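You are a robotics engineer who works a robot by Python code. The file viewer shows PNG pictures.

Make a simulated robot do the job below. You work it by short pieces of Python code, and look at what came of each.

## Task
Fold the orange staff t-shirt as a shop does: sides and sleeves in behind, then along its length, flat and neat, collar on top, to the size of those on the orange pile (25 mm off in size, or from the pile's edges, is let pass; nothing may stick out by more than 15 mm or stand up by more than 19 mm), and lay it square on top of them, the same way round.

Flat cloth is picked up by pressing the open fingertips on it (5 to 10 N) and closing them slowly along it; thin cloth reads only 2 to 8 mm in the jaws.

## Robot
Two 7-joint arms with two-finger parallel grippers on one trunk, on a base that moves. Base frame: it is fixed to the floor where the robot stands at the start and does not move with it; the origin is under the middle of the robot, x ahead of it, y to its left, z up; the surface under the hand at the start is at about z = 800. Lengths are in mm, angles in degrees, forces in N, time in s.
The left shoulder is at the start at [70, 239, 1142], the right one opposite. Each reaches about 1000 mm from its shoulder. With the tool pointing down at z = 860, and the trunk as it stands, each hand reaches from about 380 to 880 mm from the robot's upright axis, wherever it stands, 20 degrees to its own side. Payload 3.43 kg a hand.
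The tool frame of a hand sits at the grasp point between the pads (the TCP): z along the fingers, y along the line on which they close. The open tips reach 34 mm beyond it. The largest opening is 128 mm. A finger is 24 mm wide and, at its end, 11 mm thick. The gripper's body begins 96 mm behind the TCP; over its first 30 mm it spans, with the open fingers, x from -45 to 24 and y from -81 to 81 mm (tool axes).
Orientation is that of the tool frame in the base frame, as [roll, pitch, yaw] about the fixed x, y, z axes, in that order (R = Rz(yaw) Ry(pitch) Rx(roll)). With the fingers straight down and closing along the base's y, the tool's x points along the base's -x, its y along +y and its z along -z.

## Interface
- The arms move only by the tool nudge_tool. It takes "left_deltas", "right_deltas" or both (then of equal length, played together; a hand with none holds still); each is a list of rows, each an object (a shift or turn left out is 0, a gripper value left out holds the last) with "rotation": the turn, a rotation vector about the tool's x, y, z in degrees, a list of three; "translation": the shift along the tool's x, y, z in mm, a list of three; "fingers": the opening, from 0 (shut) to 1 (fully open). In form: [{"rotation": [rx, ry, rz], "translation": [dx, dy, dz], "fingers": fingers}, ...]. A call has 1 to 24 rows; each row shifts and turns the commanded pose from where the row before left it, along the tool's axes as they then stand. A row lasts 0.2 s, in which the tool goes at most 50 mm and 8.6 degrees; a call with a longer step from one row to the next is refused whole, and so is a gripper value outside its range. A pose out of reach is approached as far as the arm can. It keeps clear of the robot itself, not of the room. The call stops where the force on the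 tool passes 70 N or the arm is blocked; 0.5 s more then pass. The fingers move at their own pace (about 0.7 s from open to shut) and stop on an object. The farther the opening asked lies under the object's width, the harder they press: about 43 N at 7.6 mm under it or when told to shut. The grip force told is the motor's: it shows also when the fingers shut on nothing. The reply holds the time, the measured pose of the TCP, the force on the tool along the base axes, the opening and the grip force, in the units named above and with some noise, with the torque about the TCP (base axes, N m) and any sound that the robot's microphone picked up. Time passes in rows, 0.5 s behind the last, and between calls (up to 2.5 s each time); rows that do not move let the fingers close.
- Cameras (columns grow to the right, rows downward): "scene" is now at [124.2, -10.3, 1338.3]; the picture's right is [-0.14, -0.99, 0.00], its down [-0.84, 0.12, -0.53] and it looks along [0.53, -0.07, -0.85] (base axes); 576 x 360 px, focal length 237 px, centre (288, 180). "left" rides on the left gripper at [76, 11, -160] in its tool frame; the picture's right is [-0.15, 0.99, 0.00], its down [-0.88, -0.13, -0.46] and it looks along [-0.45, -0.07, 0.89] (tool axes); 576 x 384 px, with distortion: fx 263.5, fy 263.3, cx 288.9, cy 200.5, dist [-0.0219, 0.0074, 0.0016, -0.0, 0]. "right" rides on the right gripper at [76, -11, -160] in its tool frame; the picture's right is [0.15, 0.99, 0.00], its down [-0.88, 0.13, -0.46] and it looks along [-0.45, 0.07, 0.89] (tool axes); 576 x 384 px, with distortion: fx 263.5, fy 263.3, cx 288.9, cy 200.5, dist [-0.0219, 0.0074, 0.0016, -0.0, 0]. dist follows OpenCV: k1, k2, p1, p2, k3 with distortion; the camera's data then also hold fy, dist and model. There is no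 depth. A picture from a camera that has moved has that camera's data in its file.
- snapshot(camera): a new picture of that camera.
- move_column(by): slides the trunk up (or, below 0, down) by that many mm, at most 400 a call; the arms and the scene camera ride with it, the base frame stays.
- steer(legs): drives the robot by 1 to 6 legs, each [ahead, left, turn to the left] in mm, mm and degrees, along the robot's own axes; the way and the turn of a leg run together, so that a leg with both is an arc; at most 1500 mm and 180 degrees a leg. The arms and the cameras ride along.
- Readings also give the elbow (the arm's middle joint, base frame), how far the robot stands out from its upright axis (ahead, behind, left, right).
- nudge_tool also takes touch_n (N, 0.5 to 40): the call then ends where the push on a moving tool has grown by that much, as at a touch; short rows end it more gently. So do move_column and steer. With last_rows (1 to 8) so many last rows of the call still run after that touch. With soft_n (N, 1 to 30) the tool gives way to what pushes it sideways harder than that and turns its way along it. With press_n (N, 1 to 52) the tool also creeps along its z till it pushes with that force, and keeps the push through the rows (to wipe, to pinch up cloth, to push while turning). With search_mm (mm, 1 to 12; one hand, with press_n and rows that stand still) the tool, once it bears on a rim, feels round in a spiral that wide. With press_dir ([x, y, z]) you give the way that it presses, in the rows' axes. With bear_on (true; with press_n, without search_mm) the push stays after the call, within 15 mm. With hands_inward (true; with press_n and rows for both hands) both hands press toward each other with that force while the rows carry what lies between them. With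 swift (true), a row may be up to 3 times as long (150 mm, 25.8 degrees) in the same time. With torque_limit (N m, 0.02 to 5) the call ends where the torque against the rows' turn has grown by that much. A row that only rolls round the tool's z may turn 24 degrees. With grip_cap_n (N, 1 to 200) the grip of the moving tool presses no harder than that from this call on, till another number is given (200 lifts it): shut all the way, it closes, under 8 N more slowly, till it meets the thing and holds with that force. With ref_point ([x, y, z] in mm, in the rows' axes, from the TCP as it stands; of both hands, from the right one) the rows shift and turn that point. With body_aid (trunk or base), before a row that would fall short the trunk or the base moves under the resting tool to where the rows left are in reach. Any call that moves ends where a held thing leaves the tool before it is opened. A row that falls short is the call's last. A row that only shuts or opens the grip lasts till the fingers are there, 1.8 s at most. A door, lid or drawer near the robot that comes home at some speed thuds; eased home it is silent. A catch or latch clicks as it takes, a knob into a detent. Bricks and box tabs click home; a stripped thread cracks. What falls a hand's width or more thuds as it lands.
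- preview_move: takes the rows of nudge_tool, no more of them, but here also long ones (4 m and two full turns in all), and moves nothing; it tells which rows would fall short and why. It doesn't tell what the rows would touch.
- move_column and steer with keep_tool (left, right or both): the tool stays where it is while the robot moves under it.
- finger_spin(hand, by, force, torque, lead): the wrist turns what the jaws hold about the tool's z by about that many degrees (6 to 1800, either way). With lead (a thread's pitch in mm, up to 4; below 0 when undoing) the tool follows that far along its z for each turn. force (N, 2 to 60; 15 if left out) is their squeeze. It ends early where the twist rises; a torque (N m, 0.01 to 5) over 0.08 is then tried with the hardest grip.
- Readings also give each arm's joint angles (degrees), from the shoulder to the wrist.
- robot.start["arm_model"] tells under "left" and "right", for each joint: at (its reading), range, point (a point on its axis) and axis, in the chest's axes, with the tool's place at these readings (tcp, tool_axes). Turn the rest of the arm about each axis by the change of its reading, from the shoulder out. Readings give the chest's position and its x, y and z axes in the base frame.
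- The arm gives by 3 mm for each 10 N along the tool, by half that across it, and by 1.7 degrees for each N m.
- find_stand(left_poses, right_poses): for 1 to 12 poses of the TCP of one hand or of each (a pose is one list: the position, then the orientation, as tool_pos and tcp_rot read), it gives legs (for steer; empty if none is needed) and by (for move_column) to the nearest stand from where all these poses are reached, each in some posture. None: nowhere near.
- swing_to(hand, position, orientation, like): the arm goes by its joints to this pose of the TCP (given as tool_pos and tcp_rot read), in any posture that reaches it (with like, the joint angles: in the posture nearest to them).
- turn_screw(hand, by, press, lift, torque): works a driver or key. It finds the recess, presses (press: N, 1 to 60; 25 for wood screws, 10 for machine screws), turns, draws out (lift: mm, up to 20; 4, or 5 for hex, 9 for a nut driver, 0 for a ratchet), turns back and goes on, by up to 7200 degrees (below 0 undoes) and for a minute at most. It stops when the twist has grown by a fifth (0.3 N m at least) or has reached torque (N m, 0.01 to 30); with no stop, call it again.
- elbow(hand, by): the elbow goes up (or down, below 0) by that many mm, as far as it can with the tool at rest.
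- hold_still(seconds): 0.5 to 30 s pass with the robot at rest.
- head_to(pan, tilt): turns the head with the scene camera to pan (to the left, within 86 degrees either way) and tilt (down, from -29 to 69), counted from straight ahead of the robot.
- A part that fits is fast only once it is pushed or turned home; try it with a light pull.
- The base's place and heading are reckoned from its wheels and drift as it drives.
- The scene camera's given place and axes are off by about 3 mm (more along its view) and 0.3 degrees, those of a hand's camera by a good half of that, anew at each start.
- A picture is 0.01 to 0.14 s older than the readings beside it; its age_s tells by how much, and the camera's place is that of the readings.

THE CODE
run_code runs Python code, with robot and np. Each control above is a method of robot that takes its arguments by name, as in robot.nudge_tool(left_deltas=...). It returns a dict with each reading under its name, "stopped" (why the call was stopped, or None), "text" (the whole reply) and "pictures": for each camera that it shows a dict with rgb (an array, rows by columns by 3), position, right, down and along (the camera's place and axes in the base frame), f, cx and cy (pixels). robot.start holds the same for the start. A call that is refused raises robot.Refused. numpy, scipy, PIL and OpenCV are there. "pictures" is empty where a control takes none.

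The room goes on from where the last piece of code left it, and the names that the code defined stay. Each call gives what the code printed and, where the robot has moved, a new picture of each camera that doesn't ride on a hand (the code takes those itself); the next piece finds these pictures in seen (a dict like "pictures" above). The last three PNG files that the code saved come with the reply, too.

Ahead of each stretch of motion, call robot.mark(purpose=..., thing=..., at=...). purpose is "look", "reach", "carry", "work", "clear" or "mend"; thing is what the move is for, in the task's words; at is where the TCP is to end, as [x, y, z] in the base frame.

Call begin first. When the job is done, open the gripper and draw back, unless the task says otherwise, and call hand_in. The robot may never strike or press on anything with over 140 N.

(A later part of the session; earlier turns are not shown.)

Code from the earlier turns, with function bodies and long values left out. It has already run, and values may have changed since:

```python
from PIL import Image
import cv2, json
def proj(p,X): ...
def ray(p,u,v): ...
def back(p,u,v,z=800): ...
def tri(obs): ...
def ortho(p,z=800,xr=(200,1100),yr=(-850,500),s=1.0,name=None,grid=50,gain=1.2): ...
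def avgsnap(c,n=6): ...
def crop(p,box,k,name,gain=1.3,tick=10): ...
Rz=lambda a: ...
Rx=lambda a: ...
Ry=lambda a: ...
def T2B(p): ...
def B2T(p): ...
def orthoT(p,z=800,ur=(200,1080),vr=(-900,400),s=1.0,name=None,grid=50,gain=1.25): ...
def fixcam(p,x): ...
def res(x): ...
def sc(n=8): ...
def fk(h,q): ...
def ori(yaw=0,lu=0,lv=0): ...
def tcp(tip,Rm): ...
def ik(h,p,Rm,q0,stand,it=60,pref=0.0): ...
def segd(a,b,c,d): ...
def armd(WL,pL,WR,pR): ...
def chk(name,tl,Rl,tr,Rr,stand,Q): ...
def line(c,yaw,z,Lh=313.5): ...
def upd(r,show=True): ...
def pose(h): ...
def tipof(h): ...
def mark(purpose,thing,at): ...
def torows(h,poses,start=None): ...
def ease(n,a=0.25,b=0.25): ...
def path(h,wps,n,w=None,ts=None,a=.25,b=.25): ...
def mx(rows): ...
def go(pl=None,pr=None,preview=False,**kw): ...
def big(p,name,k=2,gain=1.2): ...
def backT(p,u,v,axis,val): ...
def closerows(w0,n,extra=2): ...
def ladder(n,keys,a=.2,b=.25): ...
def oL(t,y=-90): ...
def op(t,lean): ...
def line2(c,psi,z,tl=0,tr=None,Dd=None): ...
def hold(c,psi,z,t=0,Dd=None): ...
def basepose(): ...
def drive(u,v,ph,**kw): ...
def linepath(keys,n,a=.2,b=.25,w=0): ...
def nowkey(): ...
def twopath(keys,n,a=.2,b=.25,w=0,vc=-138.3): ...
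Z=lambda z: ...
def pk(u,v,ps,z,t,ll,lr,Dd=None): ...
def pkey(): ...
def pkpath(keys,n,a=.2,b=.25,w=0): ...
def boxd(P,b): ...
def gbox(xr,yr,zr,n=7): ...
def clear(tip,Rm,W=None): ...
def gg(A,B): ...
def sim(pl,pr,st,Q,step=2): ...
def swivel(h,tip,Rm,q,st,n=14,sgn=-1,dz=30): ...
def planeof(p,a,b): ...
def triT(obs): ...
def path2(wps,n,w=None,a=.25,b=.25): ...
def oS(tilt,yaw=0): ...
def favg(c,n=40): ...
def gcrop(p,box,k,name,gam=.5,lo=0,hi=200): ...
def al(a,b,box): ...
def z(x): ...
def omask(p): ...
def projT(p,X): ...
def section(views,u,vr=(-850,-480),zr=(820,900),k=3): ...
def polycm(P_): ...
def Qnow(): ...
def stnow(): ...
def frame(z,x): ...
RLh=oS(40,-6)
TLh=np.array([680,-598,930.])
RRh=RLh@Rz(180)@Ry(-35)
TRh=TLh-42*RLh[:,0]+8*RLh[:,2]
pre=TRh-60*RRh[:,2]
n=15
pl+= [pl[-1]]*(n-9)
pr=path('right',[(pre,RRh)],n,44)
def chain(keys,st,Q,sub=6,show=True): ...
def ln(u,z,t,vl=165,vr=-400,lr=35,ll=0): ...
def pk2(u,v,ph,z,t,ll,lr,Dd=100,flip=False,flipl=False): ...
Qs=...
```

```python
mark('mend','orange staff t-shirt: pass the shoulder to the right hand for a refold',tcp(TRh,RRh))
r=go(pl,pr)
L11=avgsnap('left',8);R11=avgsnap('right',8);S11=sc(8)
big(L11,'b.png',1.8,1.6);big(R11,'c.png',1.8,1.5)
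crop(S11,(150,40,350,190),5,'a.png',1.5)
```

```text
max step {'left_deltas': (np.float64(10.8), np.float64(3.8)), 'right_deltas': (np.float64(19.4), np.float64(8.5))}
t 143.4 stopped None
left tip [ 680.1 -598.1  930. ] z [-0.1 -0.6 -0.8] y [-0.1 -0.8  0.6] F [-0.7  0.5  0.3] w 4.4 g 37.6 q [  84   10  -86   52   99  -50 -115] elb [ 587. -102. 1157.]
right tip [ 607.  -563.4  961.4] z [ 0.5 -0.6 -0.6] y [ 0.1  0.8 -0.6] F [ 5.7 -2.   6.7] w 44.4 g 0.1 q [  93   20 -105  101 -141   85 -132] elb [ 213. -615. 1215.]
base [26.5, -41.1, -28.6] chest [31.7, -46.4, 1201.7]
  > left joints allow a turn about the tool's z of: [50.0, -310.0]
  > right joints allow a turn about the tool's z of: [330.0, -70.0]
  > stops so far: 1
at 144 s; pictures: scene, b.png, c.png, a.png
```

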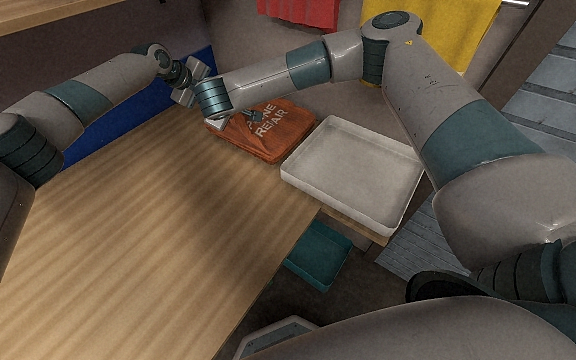

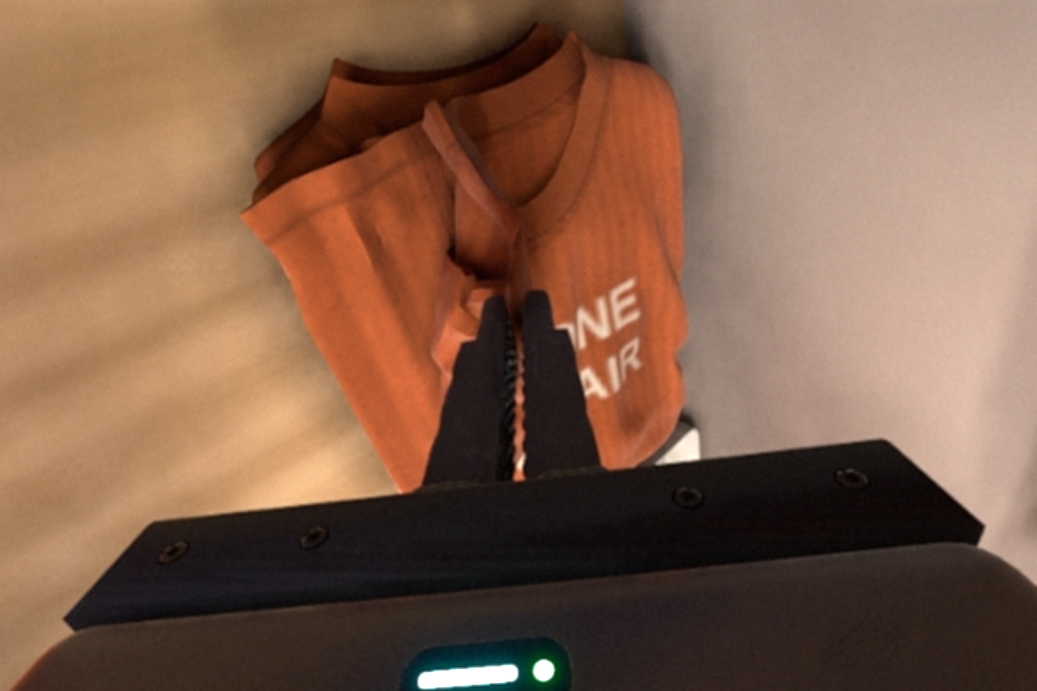

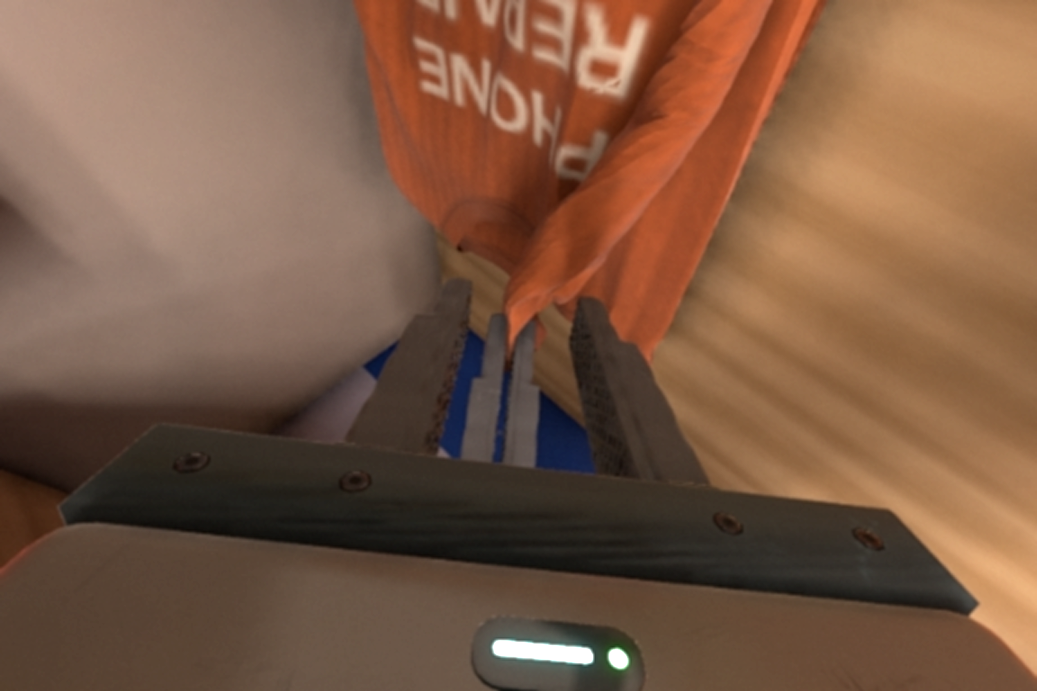

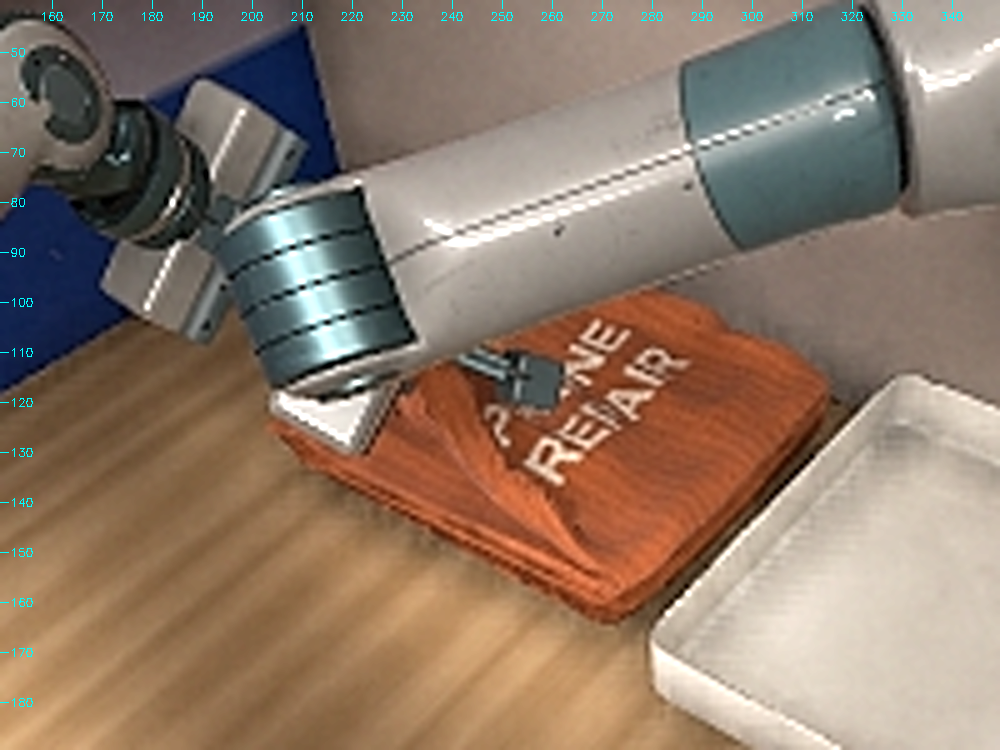

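```python
r=robot.snapshot(camera='right');print(r['text'][:900])
def overlay(p,box,k,name,items,gain=1.5):
    crop(p,box,k,name,gain);im=np.array(Image.open(name))
    for X,col in items:
        uv=(projT(p,np.array(X))-[box[0]-.5,box[1]-.5])*k
        cv2.polylines(im,[np.round(uv).astype(np.int32)],False,col,1,cv2.LINE_AA)
    Image.fromarray(im).save(name)
def pads(tip,Rm,w,col=(0,255,0),L=35):
    out=[]
    for s in(-1,1):
        c=tip+s*w/2*Rm[:,1];out.append(([c-12*Rm[:,0]-L*Rm[:,2],c-12*Rm[:,0],c+12*Rm[:,0],c+12*Rm[:,0]-L*Rm[:,2]],col))
    return out
overlay(R11,(220,60,400,240),5.5,'c.png',pads(TRh,RRh,44)+pads(TRh,RRh,0,(255,255,0)))
overlay(L11,(200,100,380,290),5,'b.png',pads(TRh,RRh,44)+pads(TRh,RRh,0,(255,255,0)),1.9)
```

```text
taken
at 144 s; pictures: c.png, b.png
```

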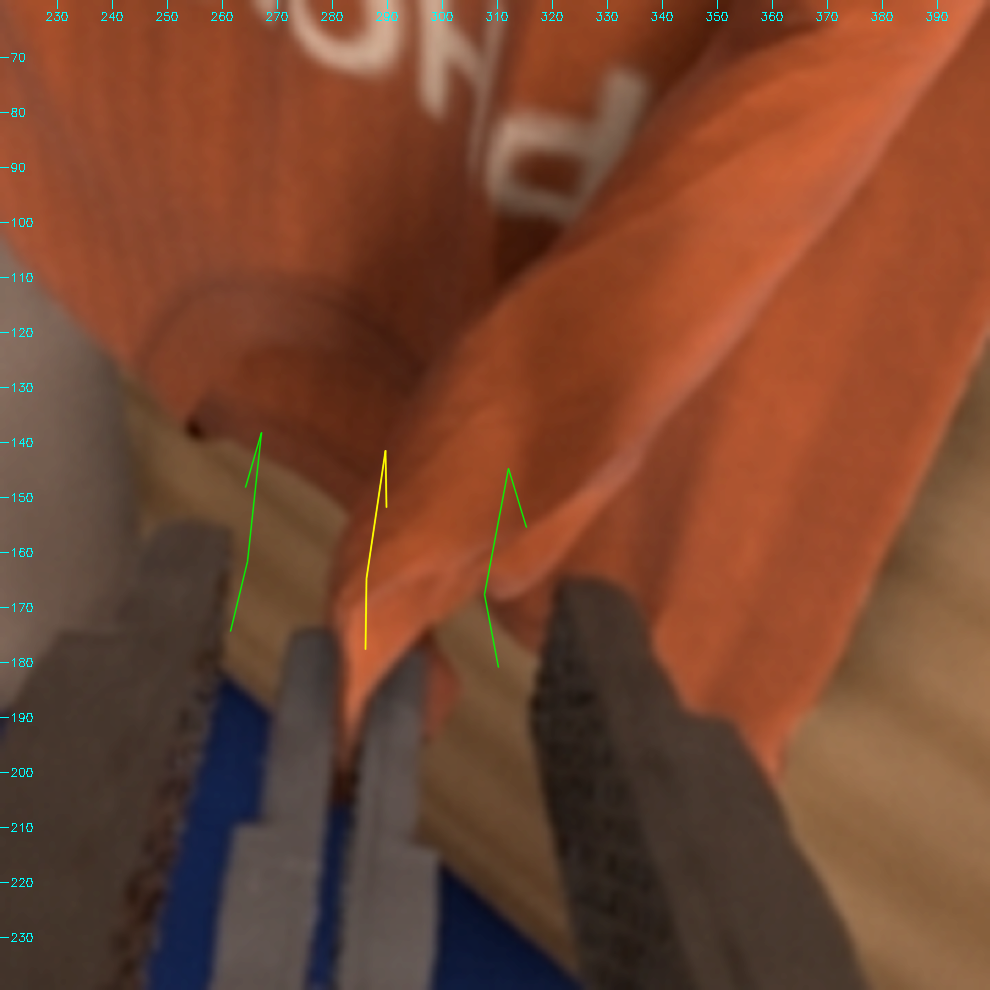

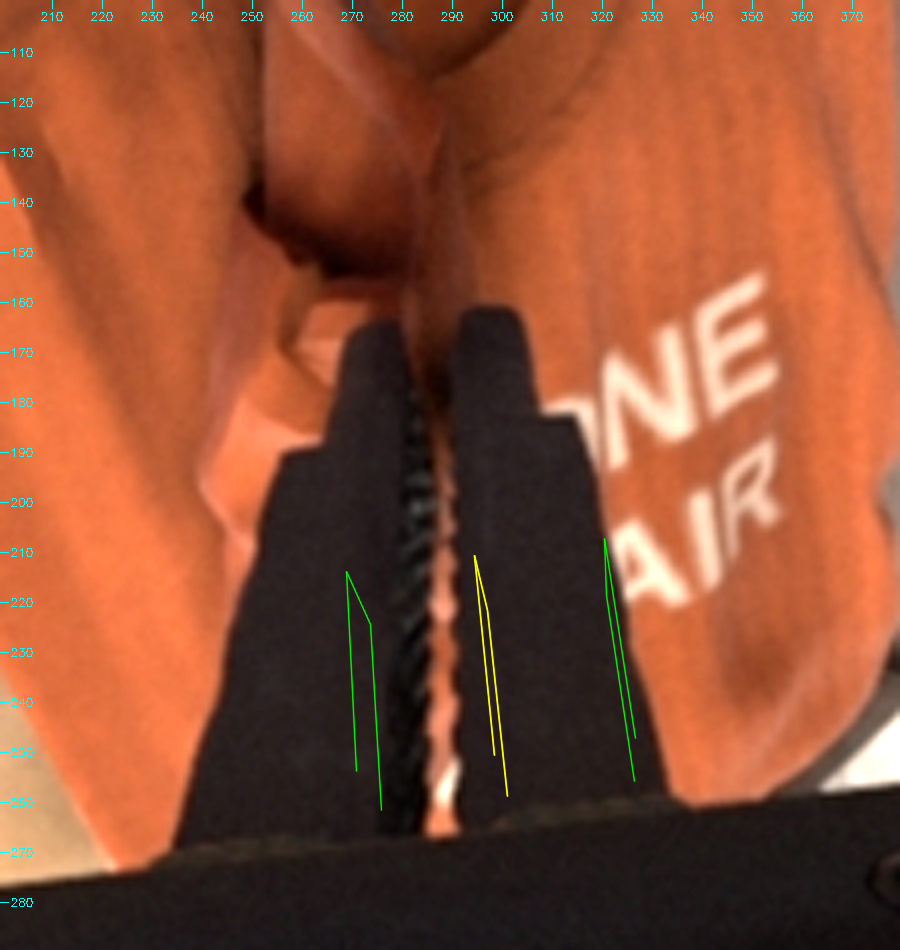

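```python
TRh2=TLh-34*RLh[:,0]+22*RLh[:,2]+19*RRh[:,1]
print(TRh2,gg((TLh,RLh),(TRh2,RRh)))
overlay(R11,(220,60,400,240),5.5,'c.png',pads(TRh2,RRh,66)+pads(TRh2,RRh,0,(255,255,0)))
overlay(S11,(170,70,300,170),8,'a.png',pads(TRh2,RRh,66)+pads(TRh2,RRh,0,(255,255,0)))
pr=path('right',[(TRh2-45*RRh[:,2],RRh),(TRh2,RRh)],5,66)
print([gg((TLh,RLh),x) for x in pr])
```

```text
[ 646.2 -594.   900.9] 19
[50, 41, 31, 19, 19]
at 144 s; pictures: c.png, a.png
```

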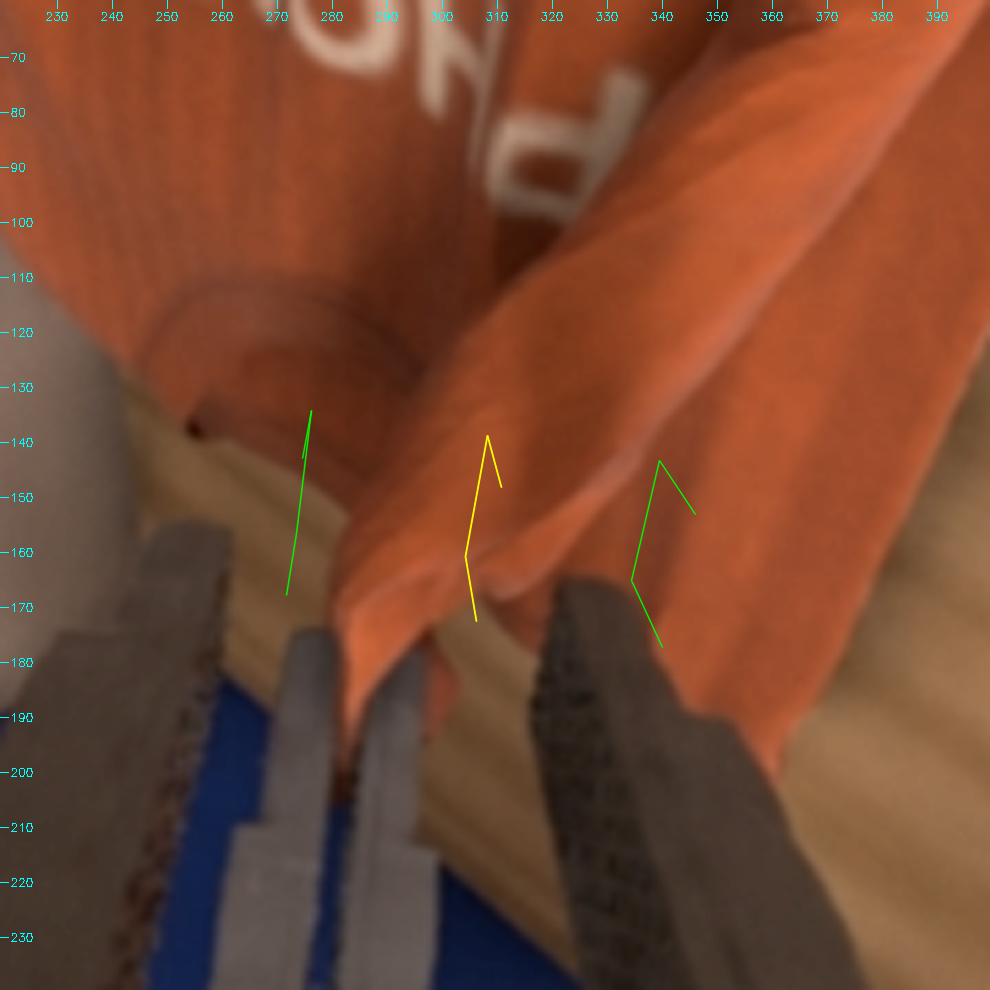

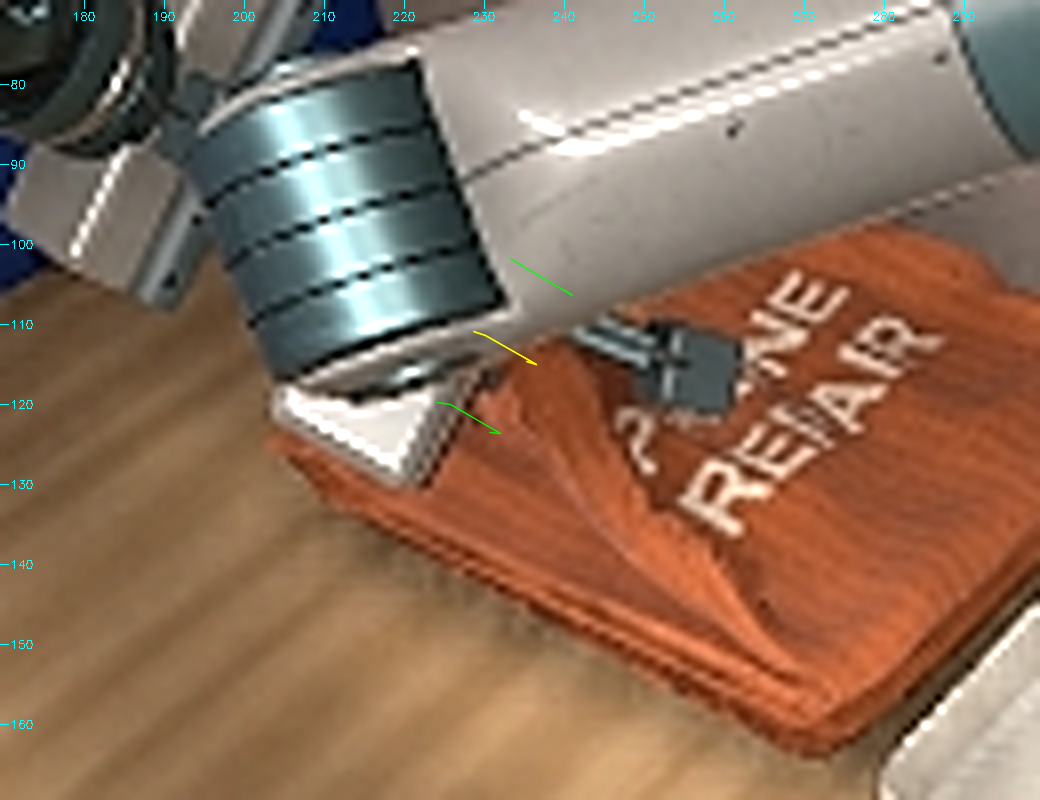

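```python
r=go(None,pr)
R12=avgsnap('right',8);L12=avgsnap('left',6)
crop(R12,(200,60,400,260),5,'c.png',1.6);crop(L12,(130,10,400,290),3.5,'b.png',1.8)
```

```text
max step {'right_deltas': (np.float64(20.4), np.float64(0.1))}
t 145.7 stopped None
left tip [ 680.5 -598.4  929.8] z [-0.1 -0.6 -0.8] y [-0.1 -0.8  0.6] F [-1.4  0.7  0.8] w 4.4 g 37.5 q [  84   10  -86   52   99  -51 -115] elb [ 587. -102. 1157.]
right tip [ 646.1 -593.9  900.9] z [ 0.5 -0.6 -0.6] y [ 0.1  0.8 -0.6] F [ 5.3 -1.9  6.7] w 66.6 g 0.0 q [  88   17 -107   89 -145   76 -134] elb [ 227. -602. 1179.]
base [26.5, -41.1, -28.6] chest [31.8, -46.4, 1201.7]
  > right joints allow a turn about the tool's z of: [330.0, -60.0]
  > stops so far: 1
at 146 s; pictures: scene, c.png, b.png
```

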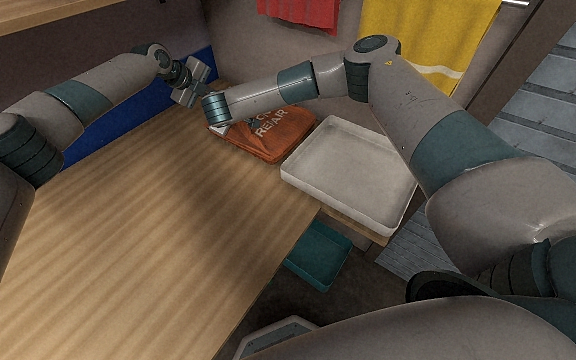

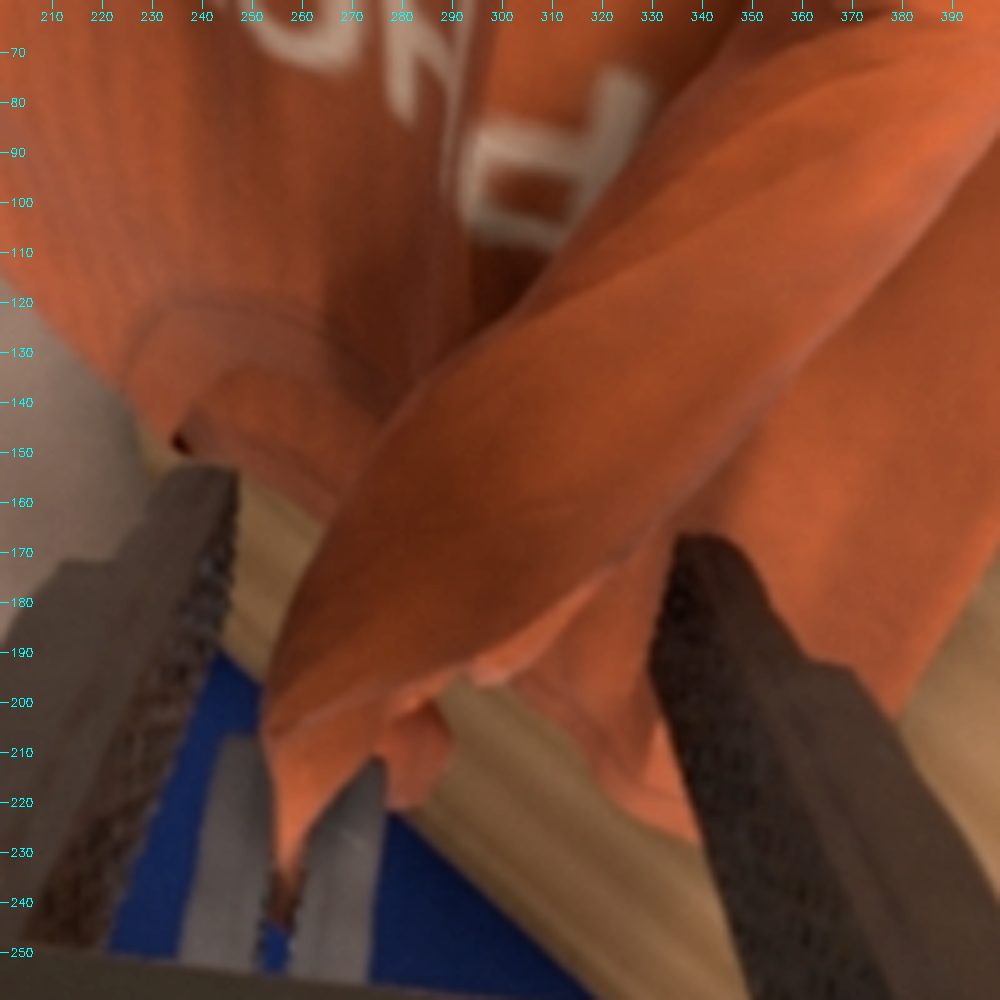

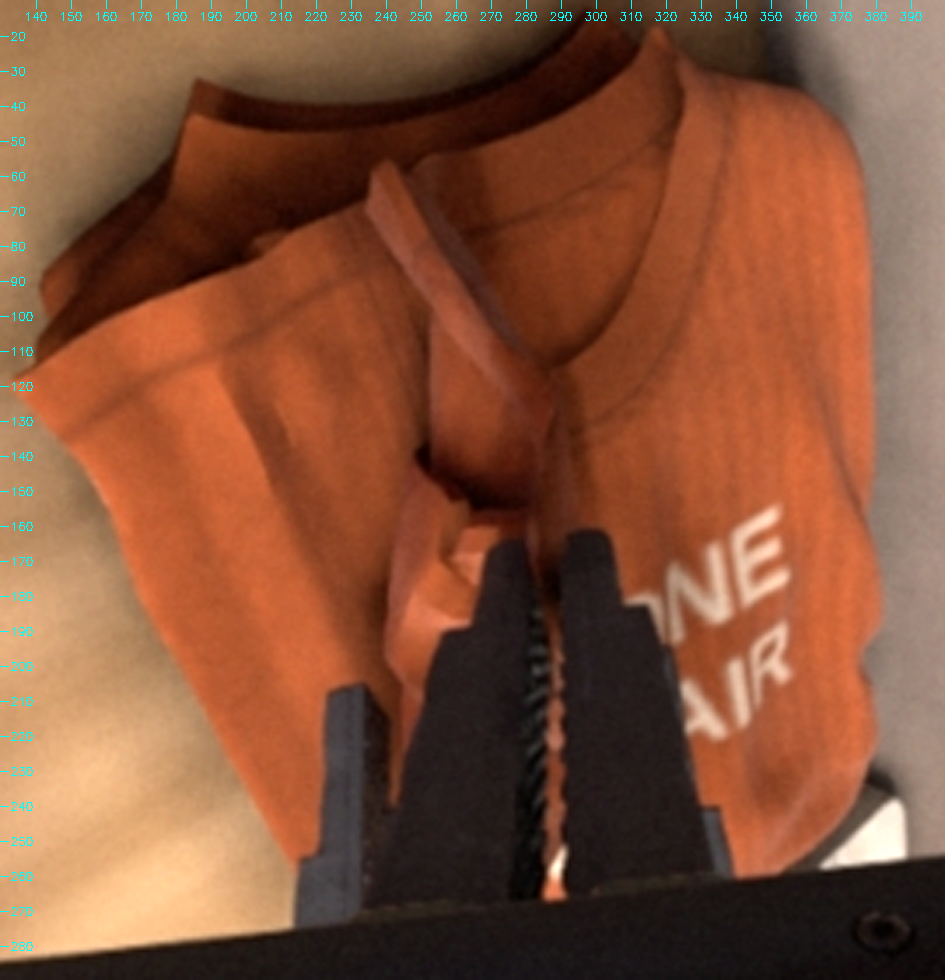

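```python
tp=tipof('right');Rm=pose('right')[1]
for nm,o in dict(kink=[(R11,311,167.5),(R12,297,196)],ridge=[(R11,333,143),(R12,326,169)],panel=[(R11,281,168),(R12,252,205)],fold=[(R11,283.5,195),(R12,257,237)]).items():
    X,e=triT(o);print(nm,X,np.round(Rm.T@(X-tp)),e)
```

```text
kink [ 678. -589.  893.] [-25.  11.  19.] [array([0.2, 0.1]), array([-0.3, -0.2])]
ridge [ 633. -573.  884.] [12. 26. -8.] [array([0.8, 0.1]), array([-1.1, -0.2])]
panel [ 637. -589.  942.] [-11. -23. -33.] [array([0.3, 0.2]), array([-0.4, -0.3])]
fold [ 667. -580.  948.] [-42. -18. -27.] [array([-0.,  0.]), array([ 0., -0.])]
at 146 s; pictures: none, as the robot has not moved
```

```python
tp=tipof('right');Rm=pose('right')[1]
n=6
pr=[(tp-6*(i+1)/n*Rm[:,1],Rm,66*(1-(i+1)/n)) for i in range(n)]
pr+=[(pr[-1][0],Rm,0)]
r=go(None,pr)
R13=avgsnap('right',8);L13=avgsnap('left',6)
crop(R13,(200,60,400,260),5,'c.png',1.6);crop(L13,(130,10,400,290),3.5,'b.png',1.8)
```

```text
max step {'right_deltas': (np.float64(1.0), np.float64(0.0))}
t 147.3 stopped None
left tip [ 680.9 -596.5  927.2] z [-0.1 -0.6 -0.8] y [-0.1 -0.8  0.6] F [-0.4  4.6 -3.6] w 4.8 g 38.3 q [  84   10  -87   52   99  -51 -115] elb [ 587. -102. 1157.]
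right tip [ 644.9 -601.4  907. ] z [ 0.5 -0.6 -0.6] y [ 0.1  0.8 -0.7] F [ 5.2 -6.5 10.7] w 7.0 g 7.9 q [  89   18 -107   89 -145   76 -134] elb [ 224. -604. 1182.]
base [26.5, -41.1, -28.6] chest [31.8, -46.5, 1201.7]
  > right joints allow a turn about the tool's z of: [330.0, -60.0]
  > stops so far: 1
at 147 s; pictures: scene, c.png, b.png
```

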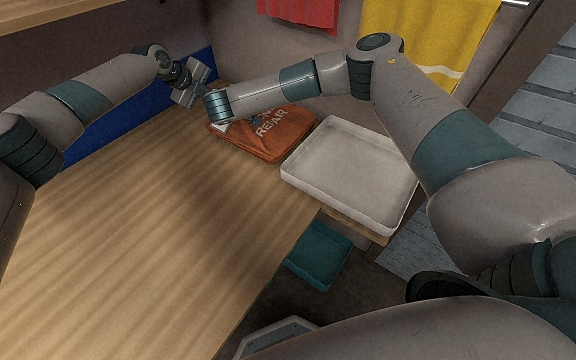

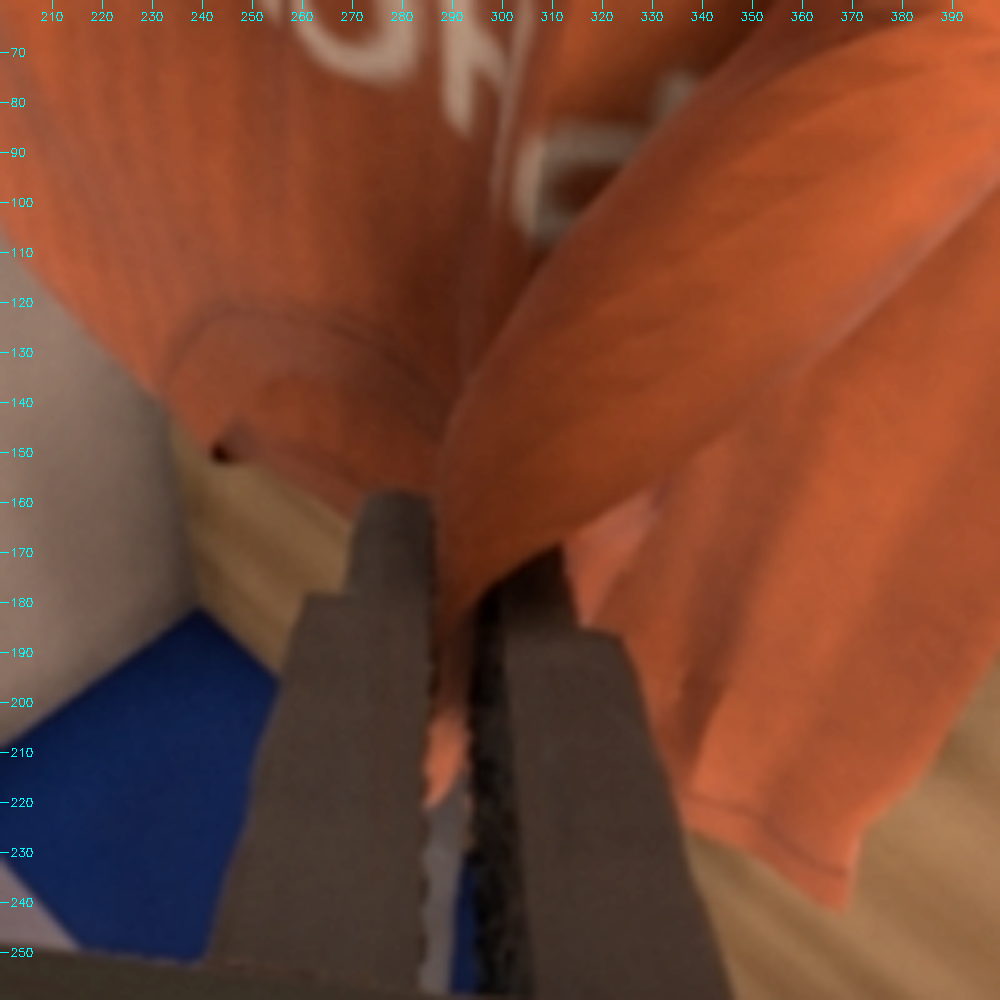

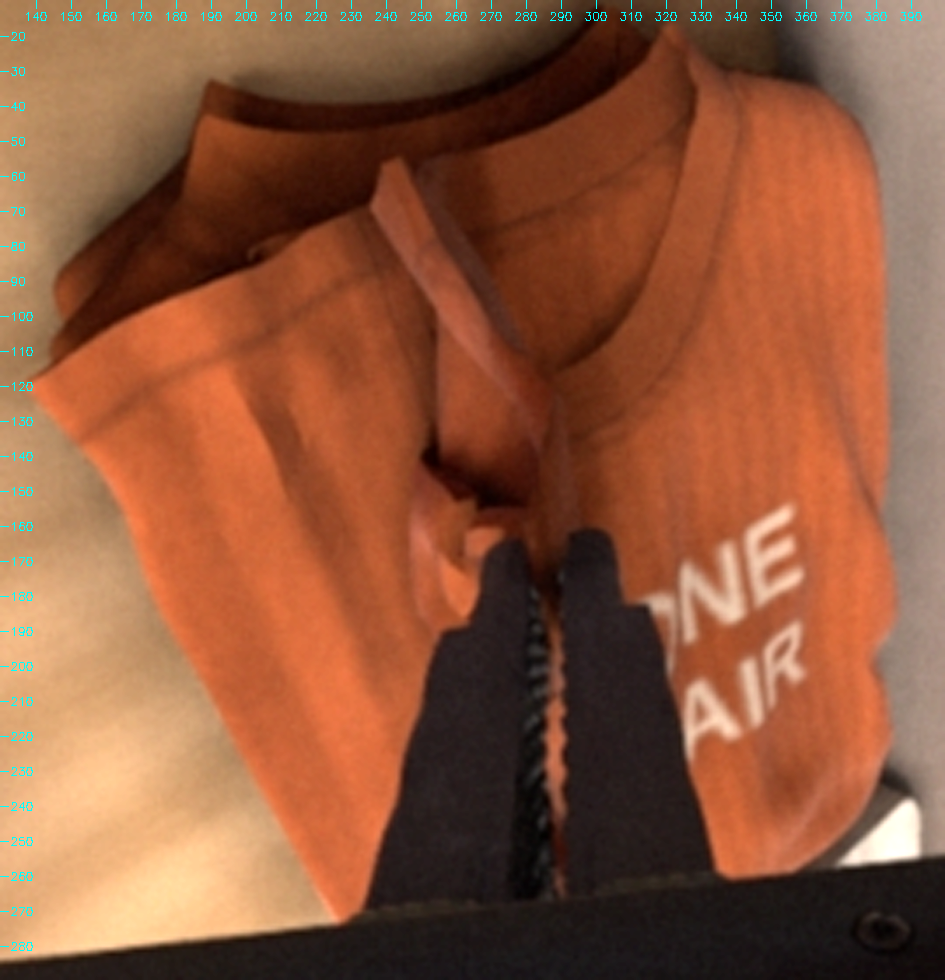

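```python
RH=oS(45,0);yH=RH[:,1];print(yH)
THm=np.array([730,-560,859.])-21*yH
tl0=tipof('left');Rl0=pose('left')[1]
pl=[(tl0,Rl0,None)]*1+[(tl0,Rl0,30)]
pl+=path2([(tl0,Rl0),(tl0-55*Rl0[:,2]+[8,0,0],Rl0),(np.array([722,-500,905.]),RH),(np.array([730,-497,THm[2]+2]),RH),(THm,RH)],11,42)
tp=tipof('right');Rm=pose('right')[1]
pr=[(tp-2*Rm[:,1],Rm,0)]*len(pl)
print([gg(a,b) for a,b in zip(pl,pr)]);print([tuple(np.round(a[0]).astype(int)) for a in pl])
r=go(pl,pr,preview=True)
mark('mend','orange staff t-shirt: hem corner',tcp(THm,RH))
r=go(pl,pr)
R14=avgsnap('right',6);L14=avgsnap('left',10)
crop(L14,(180,20,400,260),4,'b.png',1.8);big(R14,'c.png',1.6,1.5)
```

```text
[-0.  -0.7  0.7]
[19, 19, 27, 42, 58, 68, 75, 78, 72, 65, 63, 62, 62]
[(np.int64(681), np.int64(-597), np.int64(927)), (np.int64(681), np.int64(-597), np.int64(927)), (np.int64(683), np.int64(-591), np.int64(939)), (np.int64(686), np.int64(-579), np.int64(959)), (np.int64(693), np.int64(-561), np.int64(970)), (np.int64(702), np.int64(-539), np.int64(959)), (np.int64(712), np.int64(-516), np.int64(937)), (np.int64(721), np.int64(-501), np.int64(911)), (np.int64(726), np.int64(-498), np.int64(881)), (np.int64(730), np.int64(-497), np.int64(850)), (np.int64(730), np.int64(-507), np.int64(845)), (np.int64(730), np.int64(-531), np.int64(844)), (np.int64(730), np.int64(-545), np.int64(844))]
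max step {'left_deltas': (np.float64(34.5), np.float64(2.6)), 'right_deltas': (np.float64(2.0), np.float64(0.0))}
every row is in reach
max step {'left_deltas': (np.float64(34.5), np.float64(2.6)), 'right_deltas': (np.float64(2.0), np.float64(0.0))}
t 151.1 stopped None
left tip [ 728.1 -547.   846.1] z [ 0.  -0.7 -0.7] y [ 0.  -0.7  0.7] F [-0.8  0.5  0.7] w 41.8 g 0.1 q [  75   18  -87   57   96  -38 -115] elb [ 604.  -40. 1097.]
right tip [ 645.4 -600.1  906.1] z [ 0.5 -0.6 -0.6] y [ 0.1  0.8 -0.6] F [ 6.1 -1.6  7. ] w 4.1 g 42.8 q [  88   18 -107   89 -145   75 -135] elb [ 224. -604. 1182.]
base [26.5, -41.1, -28.6] chest [31.9, -46.1, 1201.8]
  > left joints allow a turn about the tool's z of: [50.0, -320.0]
  > right joints allow a turn about the tool's z of: [330.0, -60.0]
  > stops so far: 1
at 151 s; pictures: scene, b.png, c.png
```

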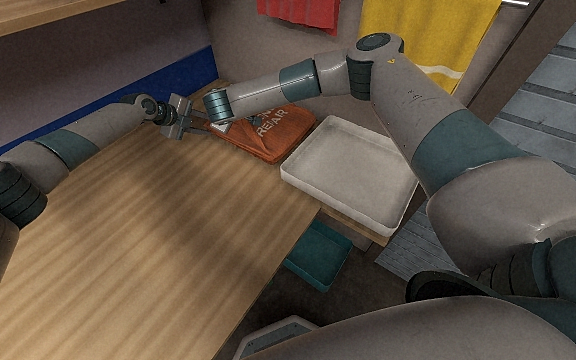

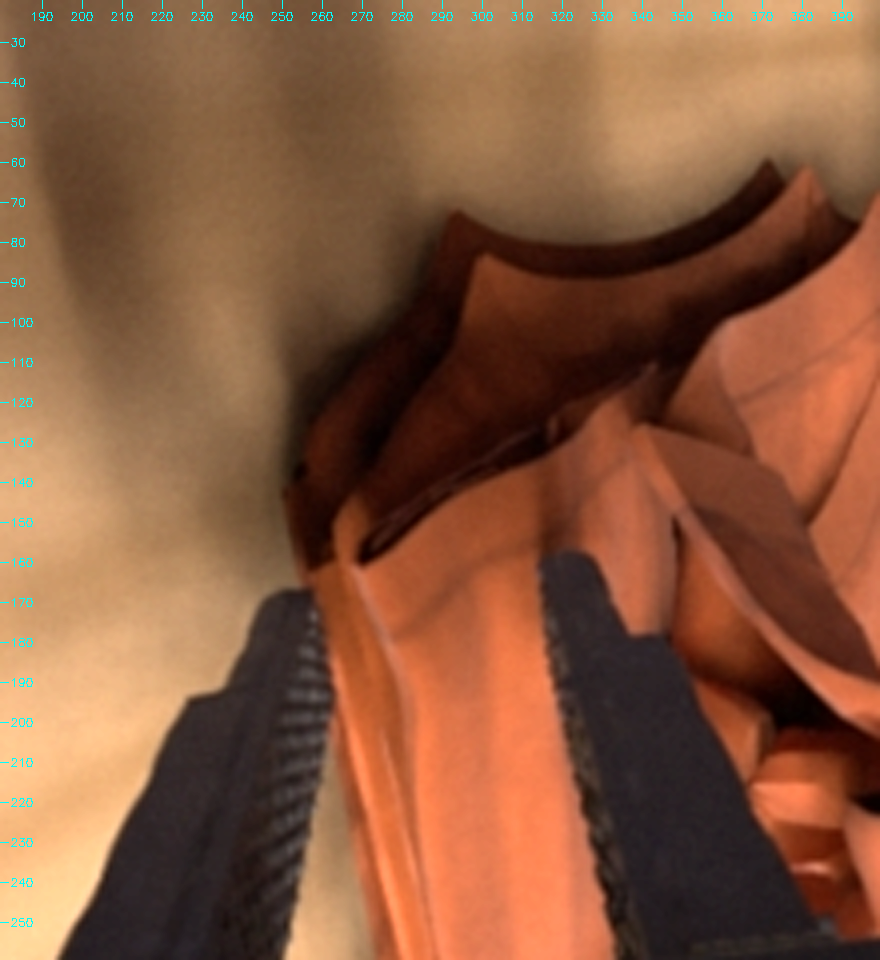

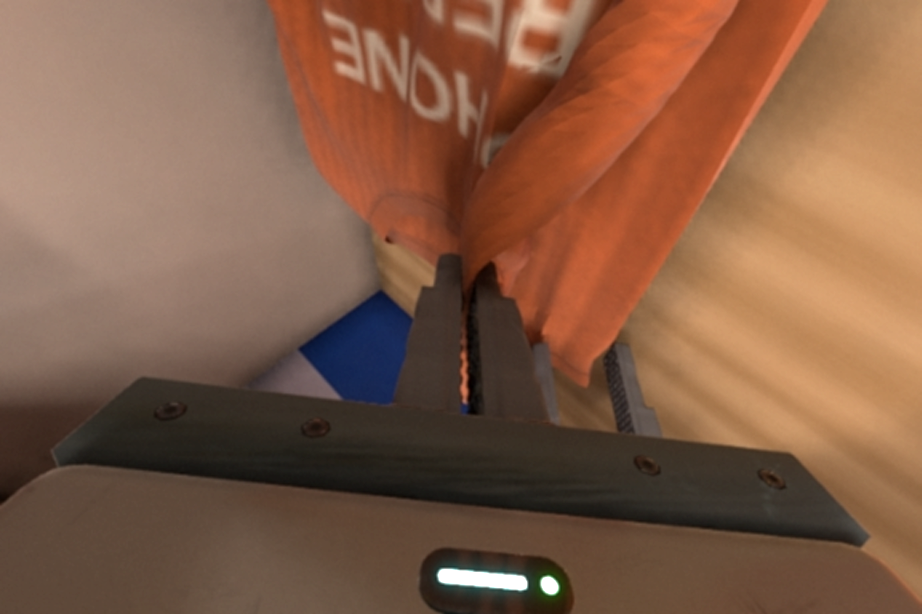

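```python
tl0=tipof('left')
pl=[(tl0+[1,1,-d],RH,42) for d in (5,10,13,16,18.5,20.5)]
r=go(pl,None,touch_n=3)
t_=tipof('left');print('inner tip',t_+21*pose('left')[1][:,1])
L15=avgsnap('left',10);crop(L15,(200,80,380,260),5,'b.png',1.8)
```

```text
max step {'left_deltas': (np.float64(5.0), np.float64(0.6))}
t 153.2 stopped stopped in row 6 (left hand): the force on the tool changed by as much as was asked; the commanded pose now lies on the row's line, as far along as the tool got
left tip [ 728.5 -547.4  828.2] z [-0.  -0.7 -0.7] y [ 0.  -0.7  0.7] F [ 0.6 -1.4  2.5] w 42.2 g 0.8 q [  74   17  -86   55   97  -38 -118] elb [ 599.  -45. 1085.]
right tip [ 645.4 -600.   906. ] z [ 0.5 -0.6 -0.6] y [ 0.1  0.8 -0.6] F [ 5.5 -1.5  6.6] w 4.1 g 43.4 q [  88   18 -107   89 -145   75 -135] elb [ 225. -604. 1182.]
base [26.6, -41.1, -28.6] chest [31.7, -46.0, 1201.8]
  > left joints allow a turn about the tool's z of: [50.0, -320.0]
  > stops so far: 1
  > stopped in row 6 (left hand): the force on the tool changed by as much as was asked; the commanded pose now lies on the row's line, as far along as the tool got
inner tip [ 728.6 -562.2  843.1]
at 153 s; pictures: scene, b.png
```

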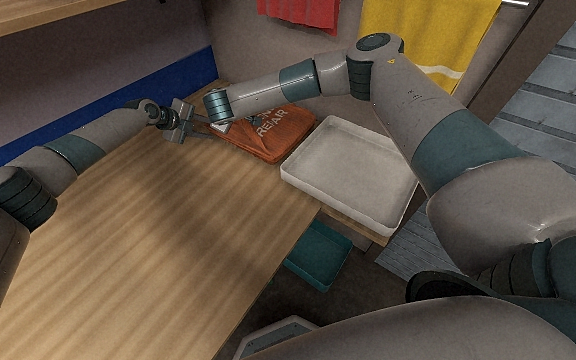

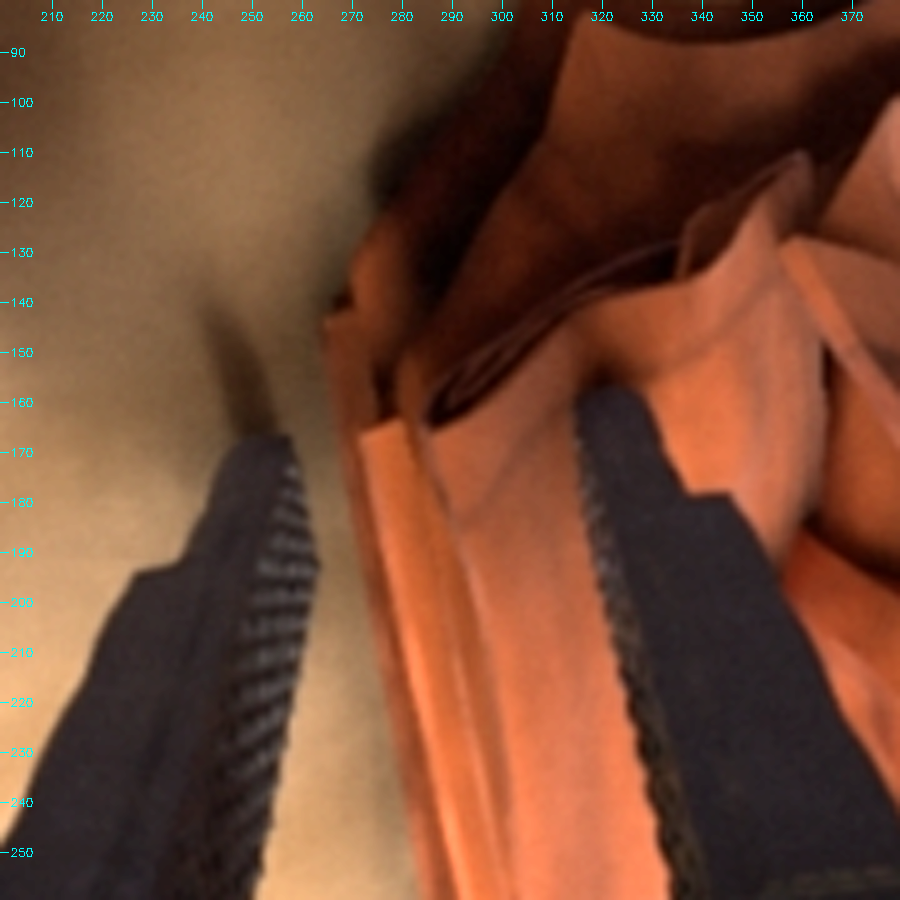

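```python
I0=np.array([728.6,-562.2,842.2]);pl=[]
for d in (4,10,16,21): pl.append((I0+[0,d,0]-21*yH,RH,42))
n=6
for i in range(n):
    s=(i+1)/n;w=42*(1-s)
    pl.append((I0+[0,21+1*s,2.5*s]-max(w,4)/2*yH,RH,w))
pl+=[(pl[-1][0],RH,0)]*2
r=go(pl,None)
L16=avgsnap('left',10);crop(L16,(200,60,380,260),5,'b.png',1.8)
S16=sc(6);crop(S16,(150,60,350,190),5,'a.png',1.5)
```

```text
max step {'left_deltas': (np.float64(6.0), np.float64(0.4))}
t 155.8 stopped None
left tip [ 728.8 -540.   845.1] z [-0.  -0.7 -0.7] y [-0.  -0.7  0.7] F [ 0.3 -0.   4. ] w 3.7 g 43.1 q [  75   19  -86   58   95  -39 -115] elb [ 606.  -35. 1095.]
right tip [ 645.2 -600.1  906.3] z [ 0.5 -0.6 -0.6] y [ 0.1  0.8 -0.6] F [ 5.8 -1.4  6.7] w 4.1 g 42.7 q [  88   18 -107   89 -145   75 -135] elb [ 224. -604. 1182.]
base [26.6, -41.1, -28.6] chest [31.5, -45.9, 1201.9]
  > left joints allow a turn about the tool's z of: [50.0, -320.0]
  > stops so far: 1
at 156 s; pictures: scene, b.png, a.png
```

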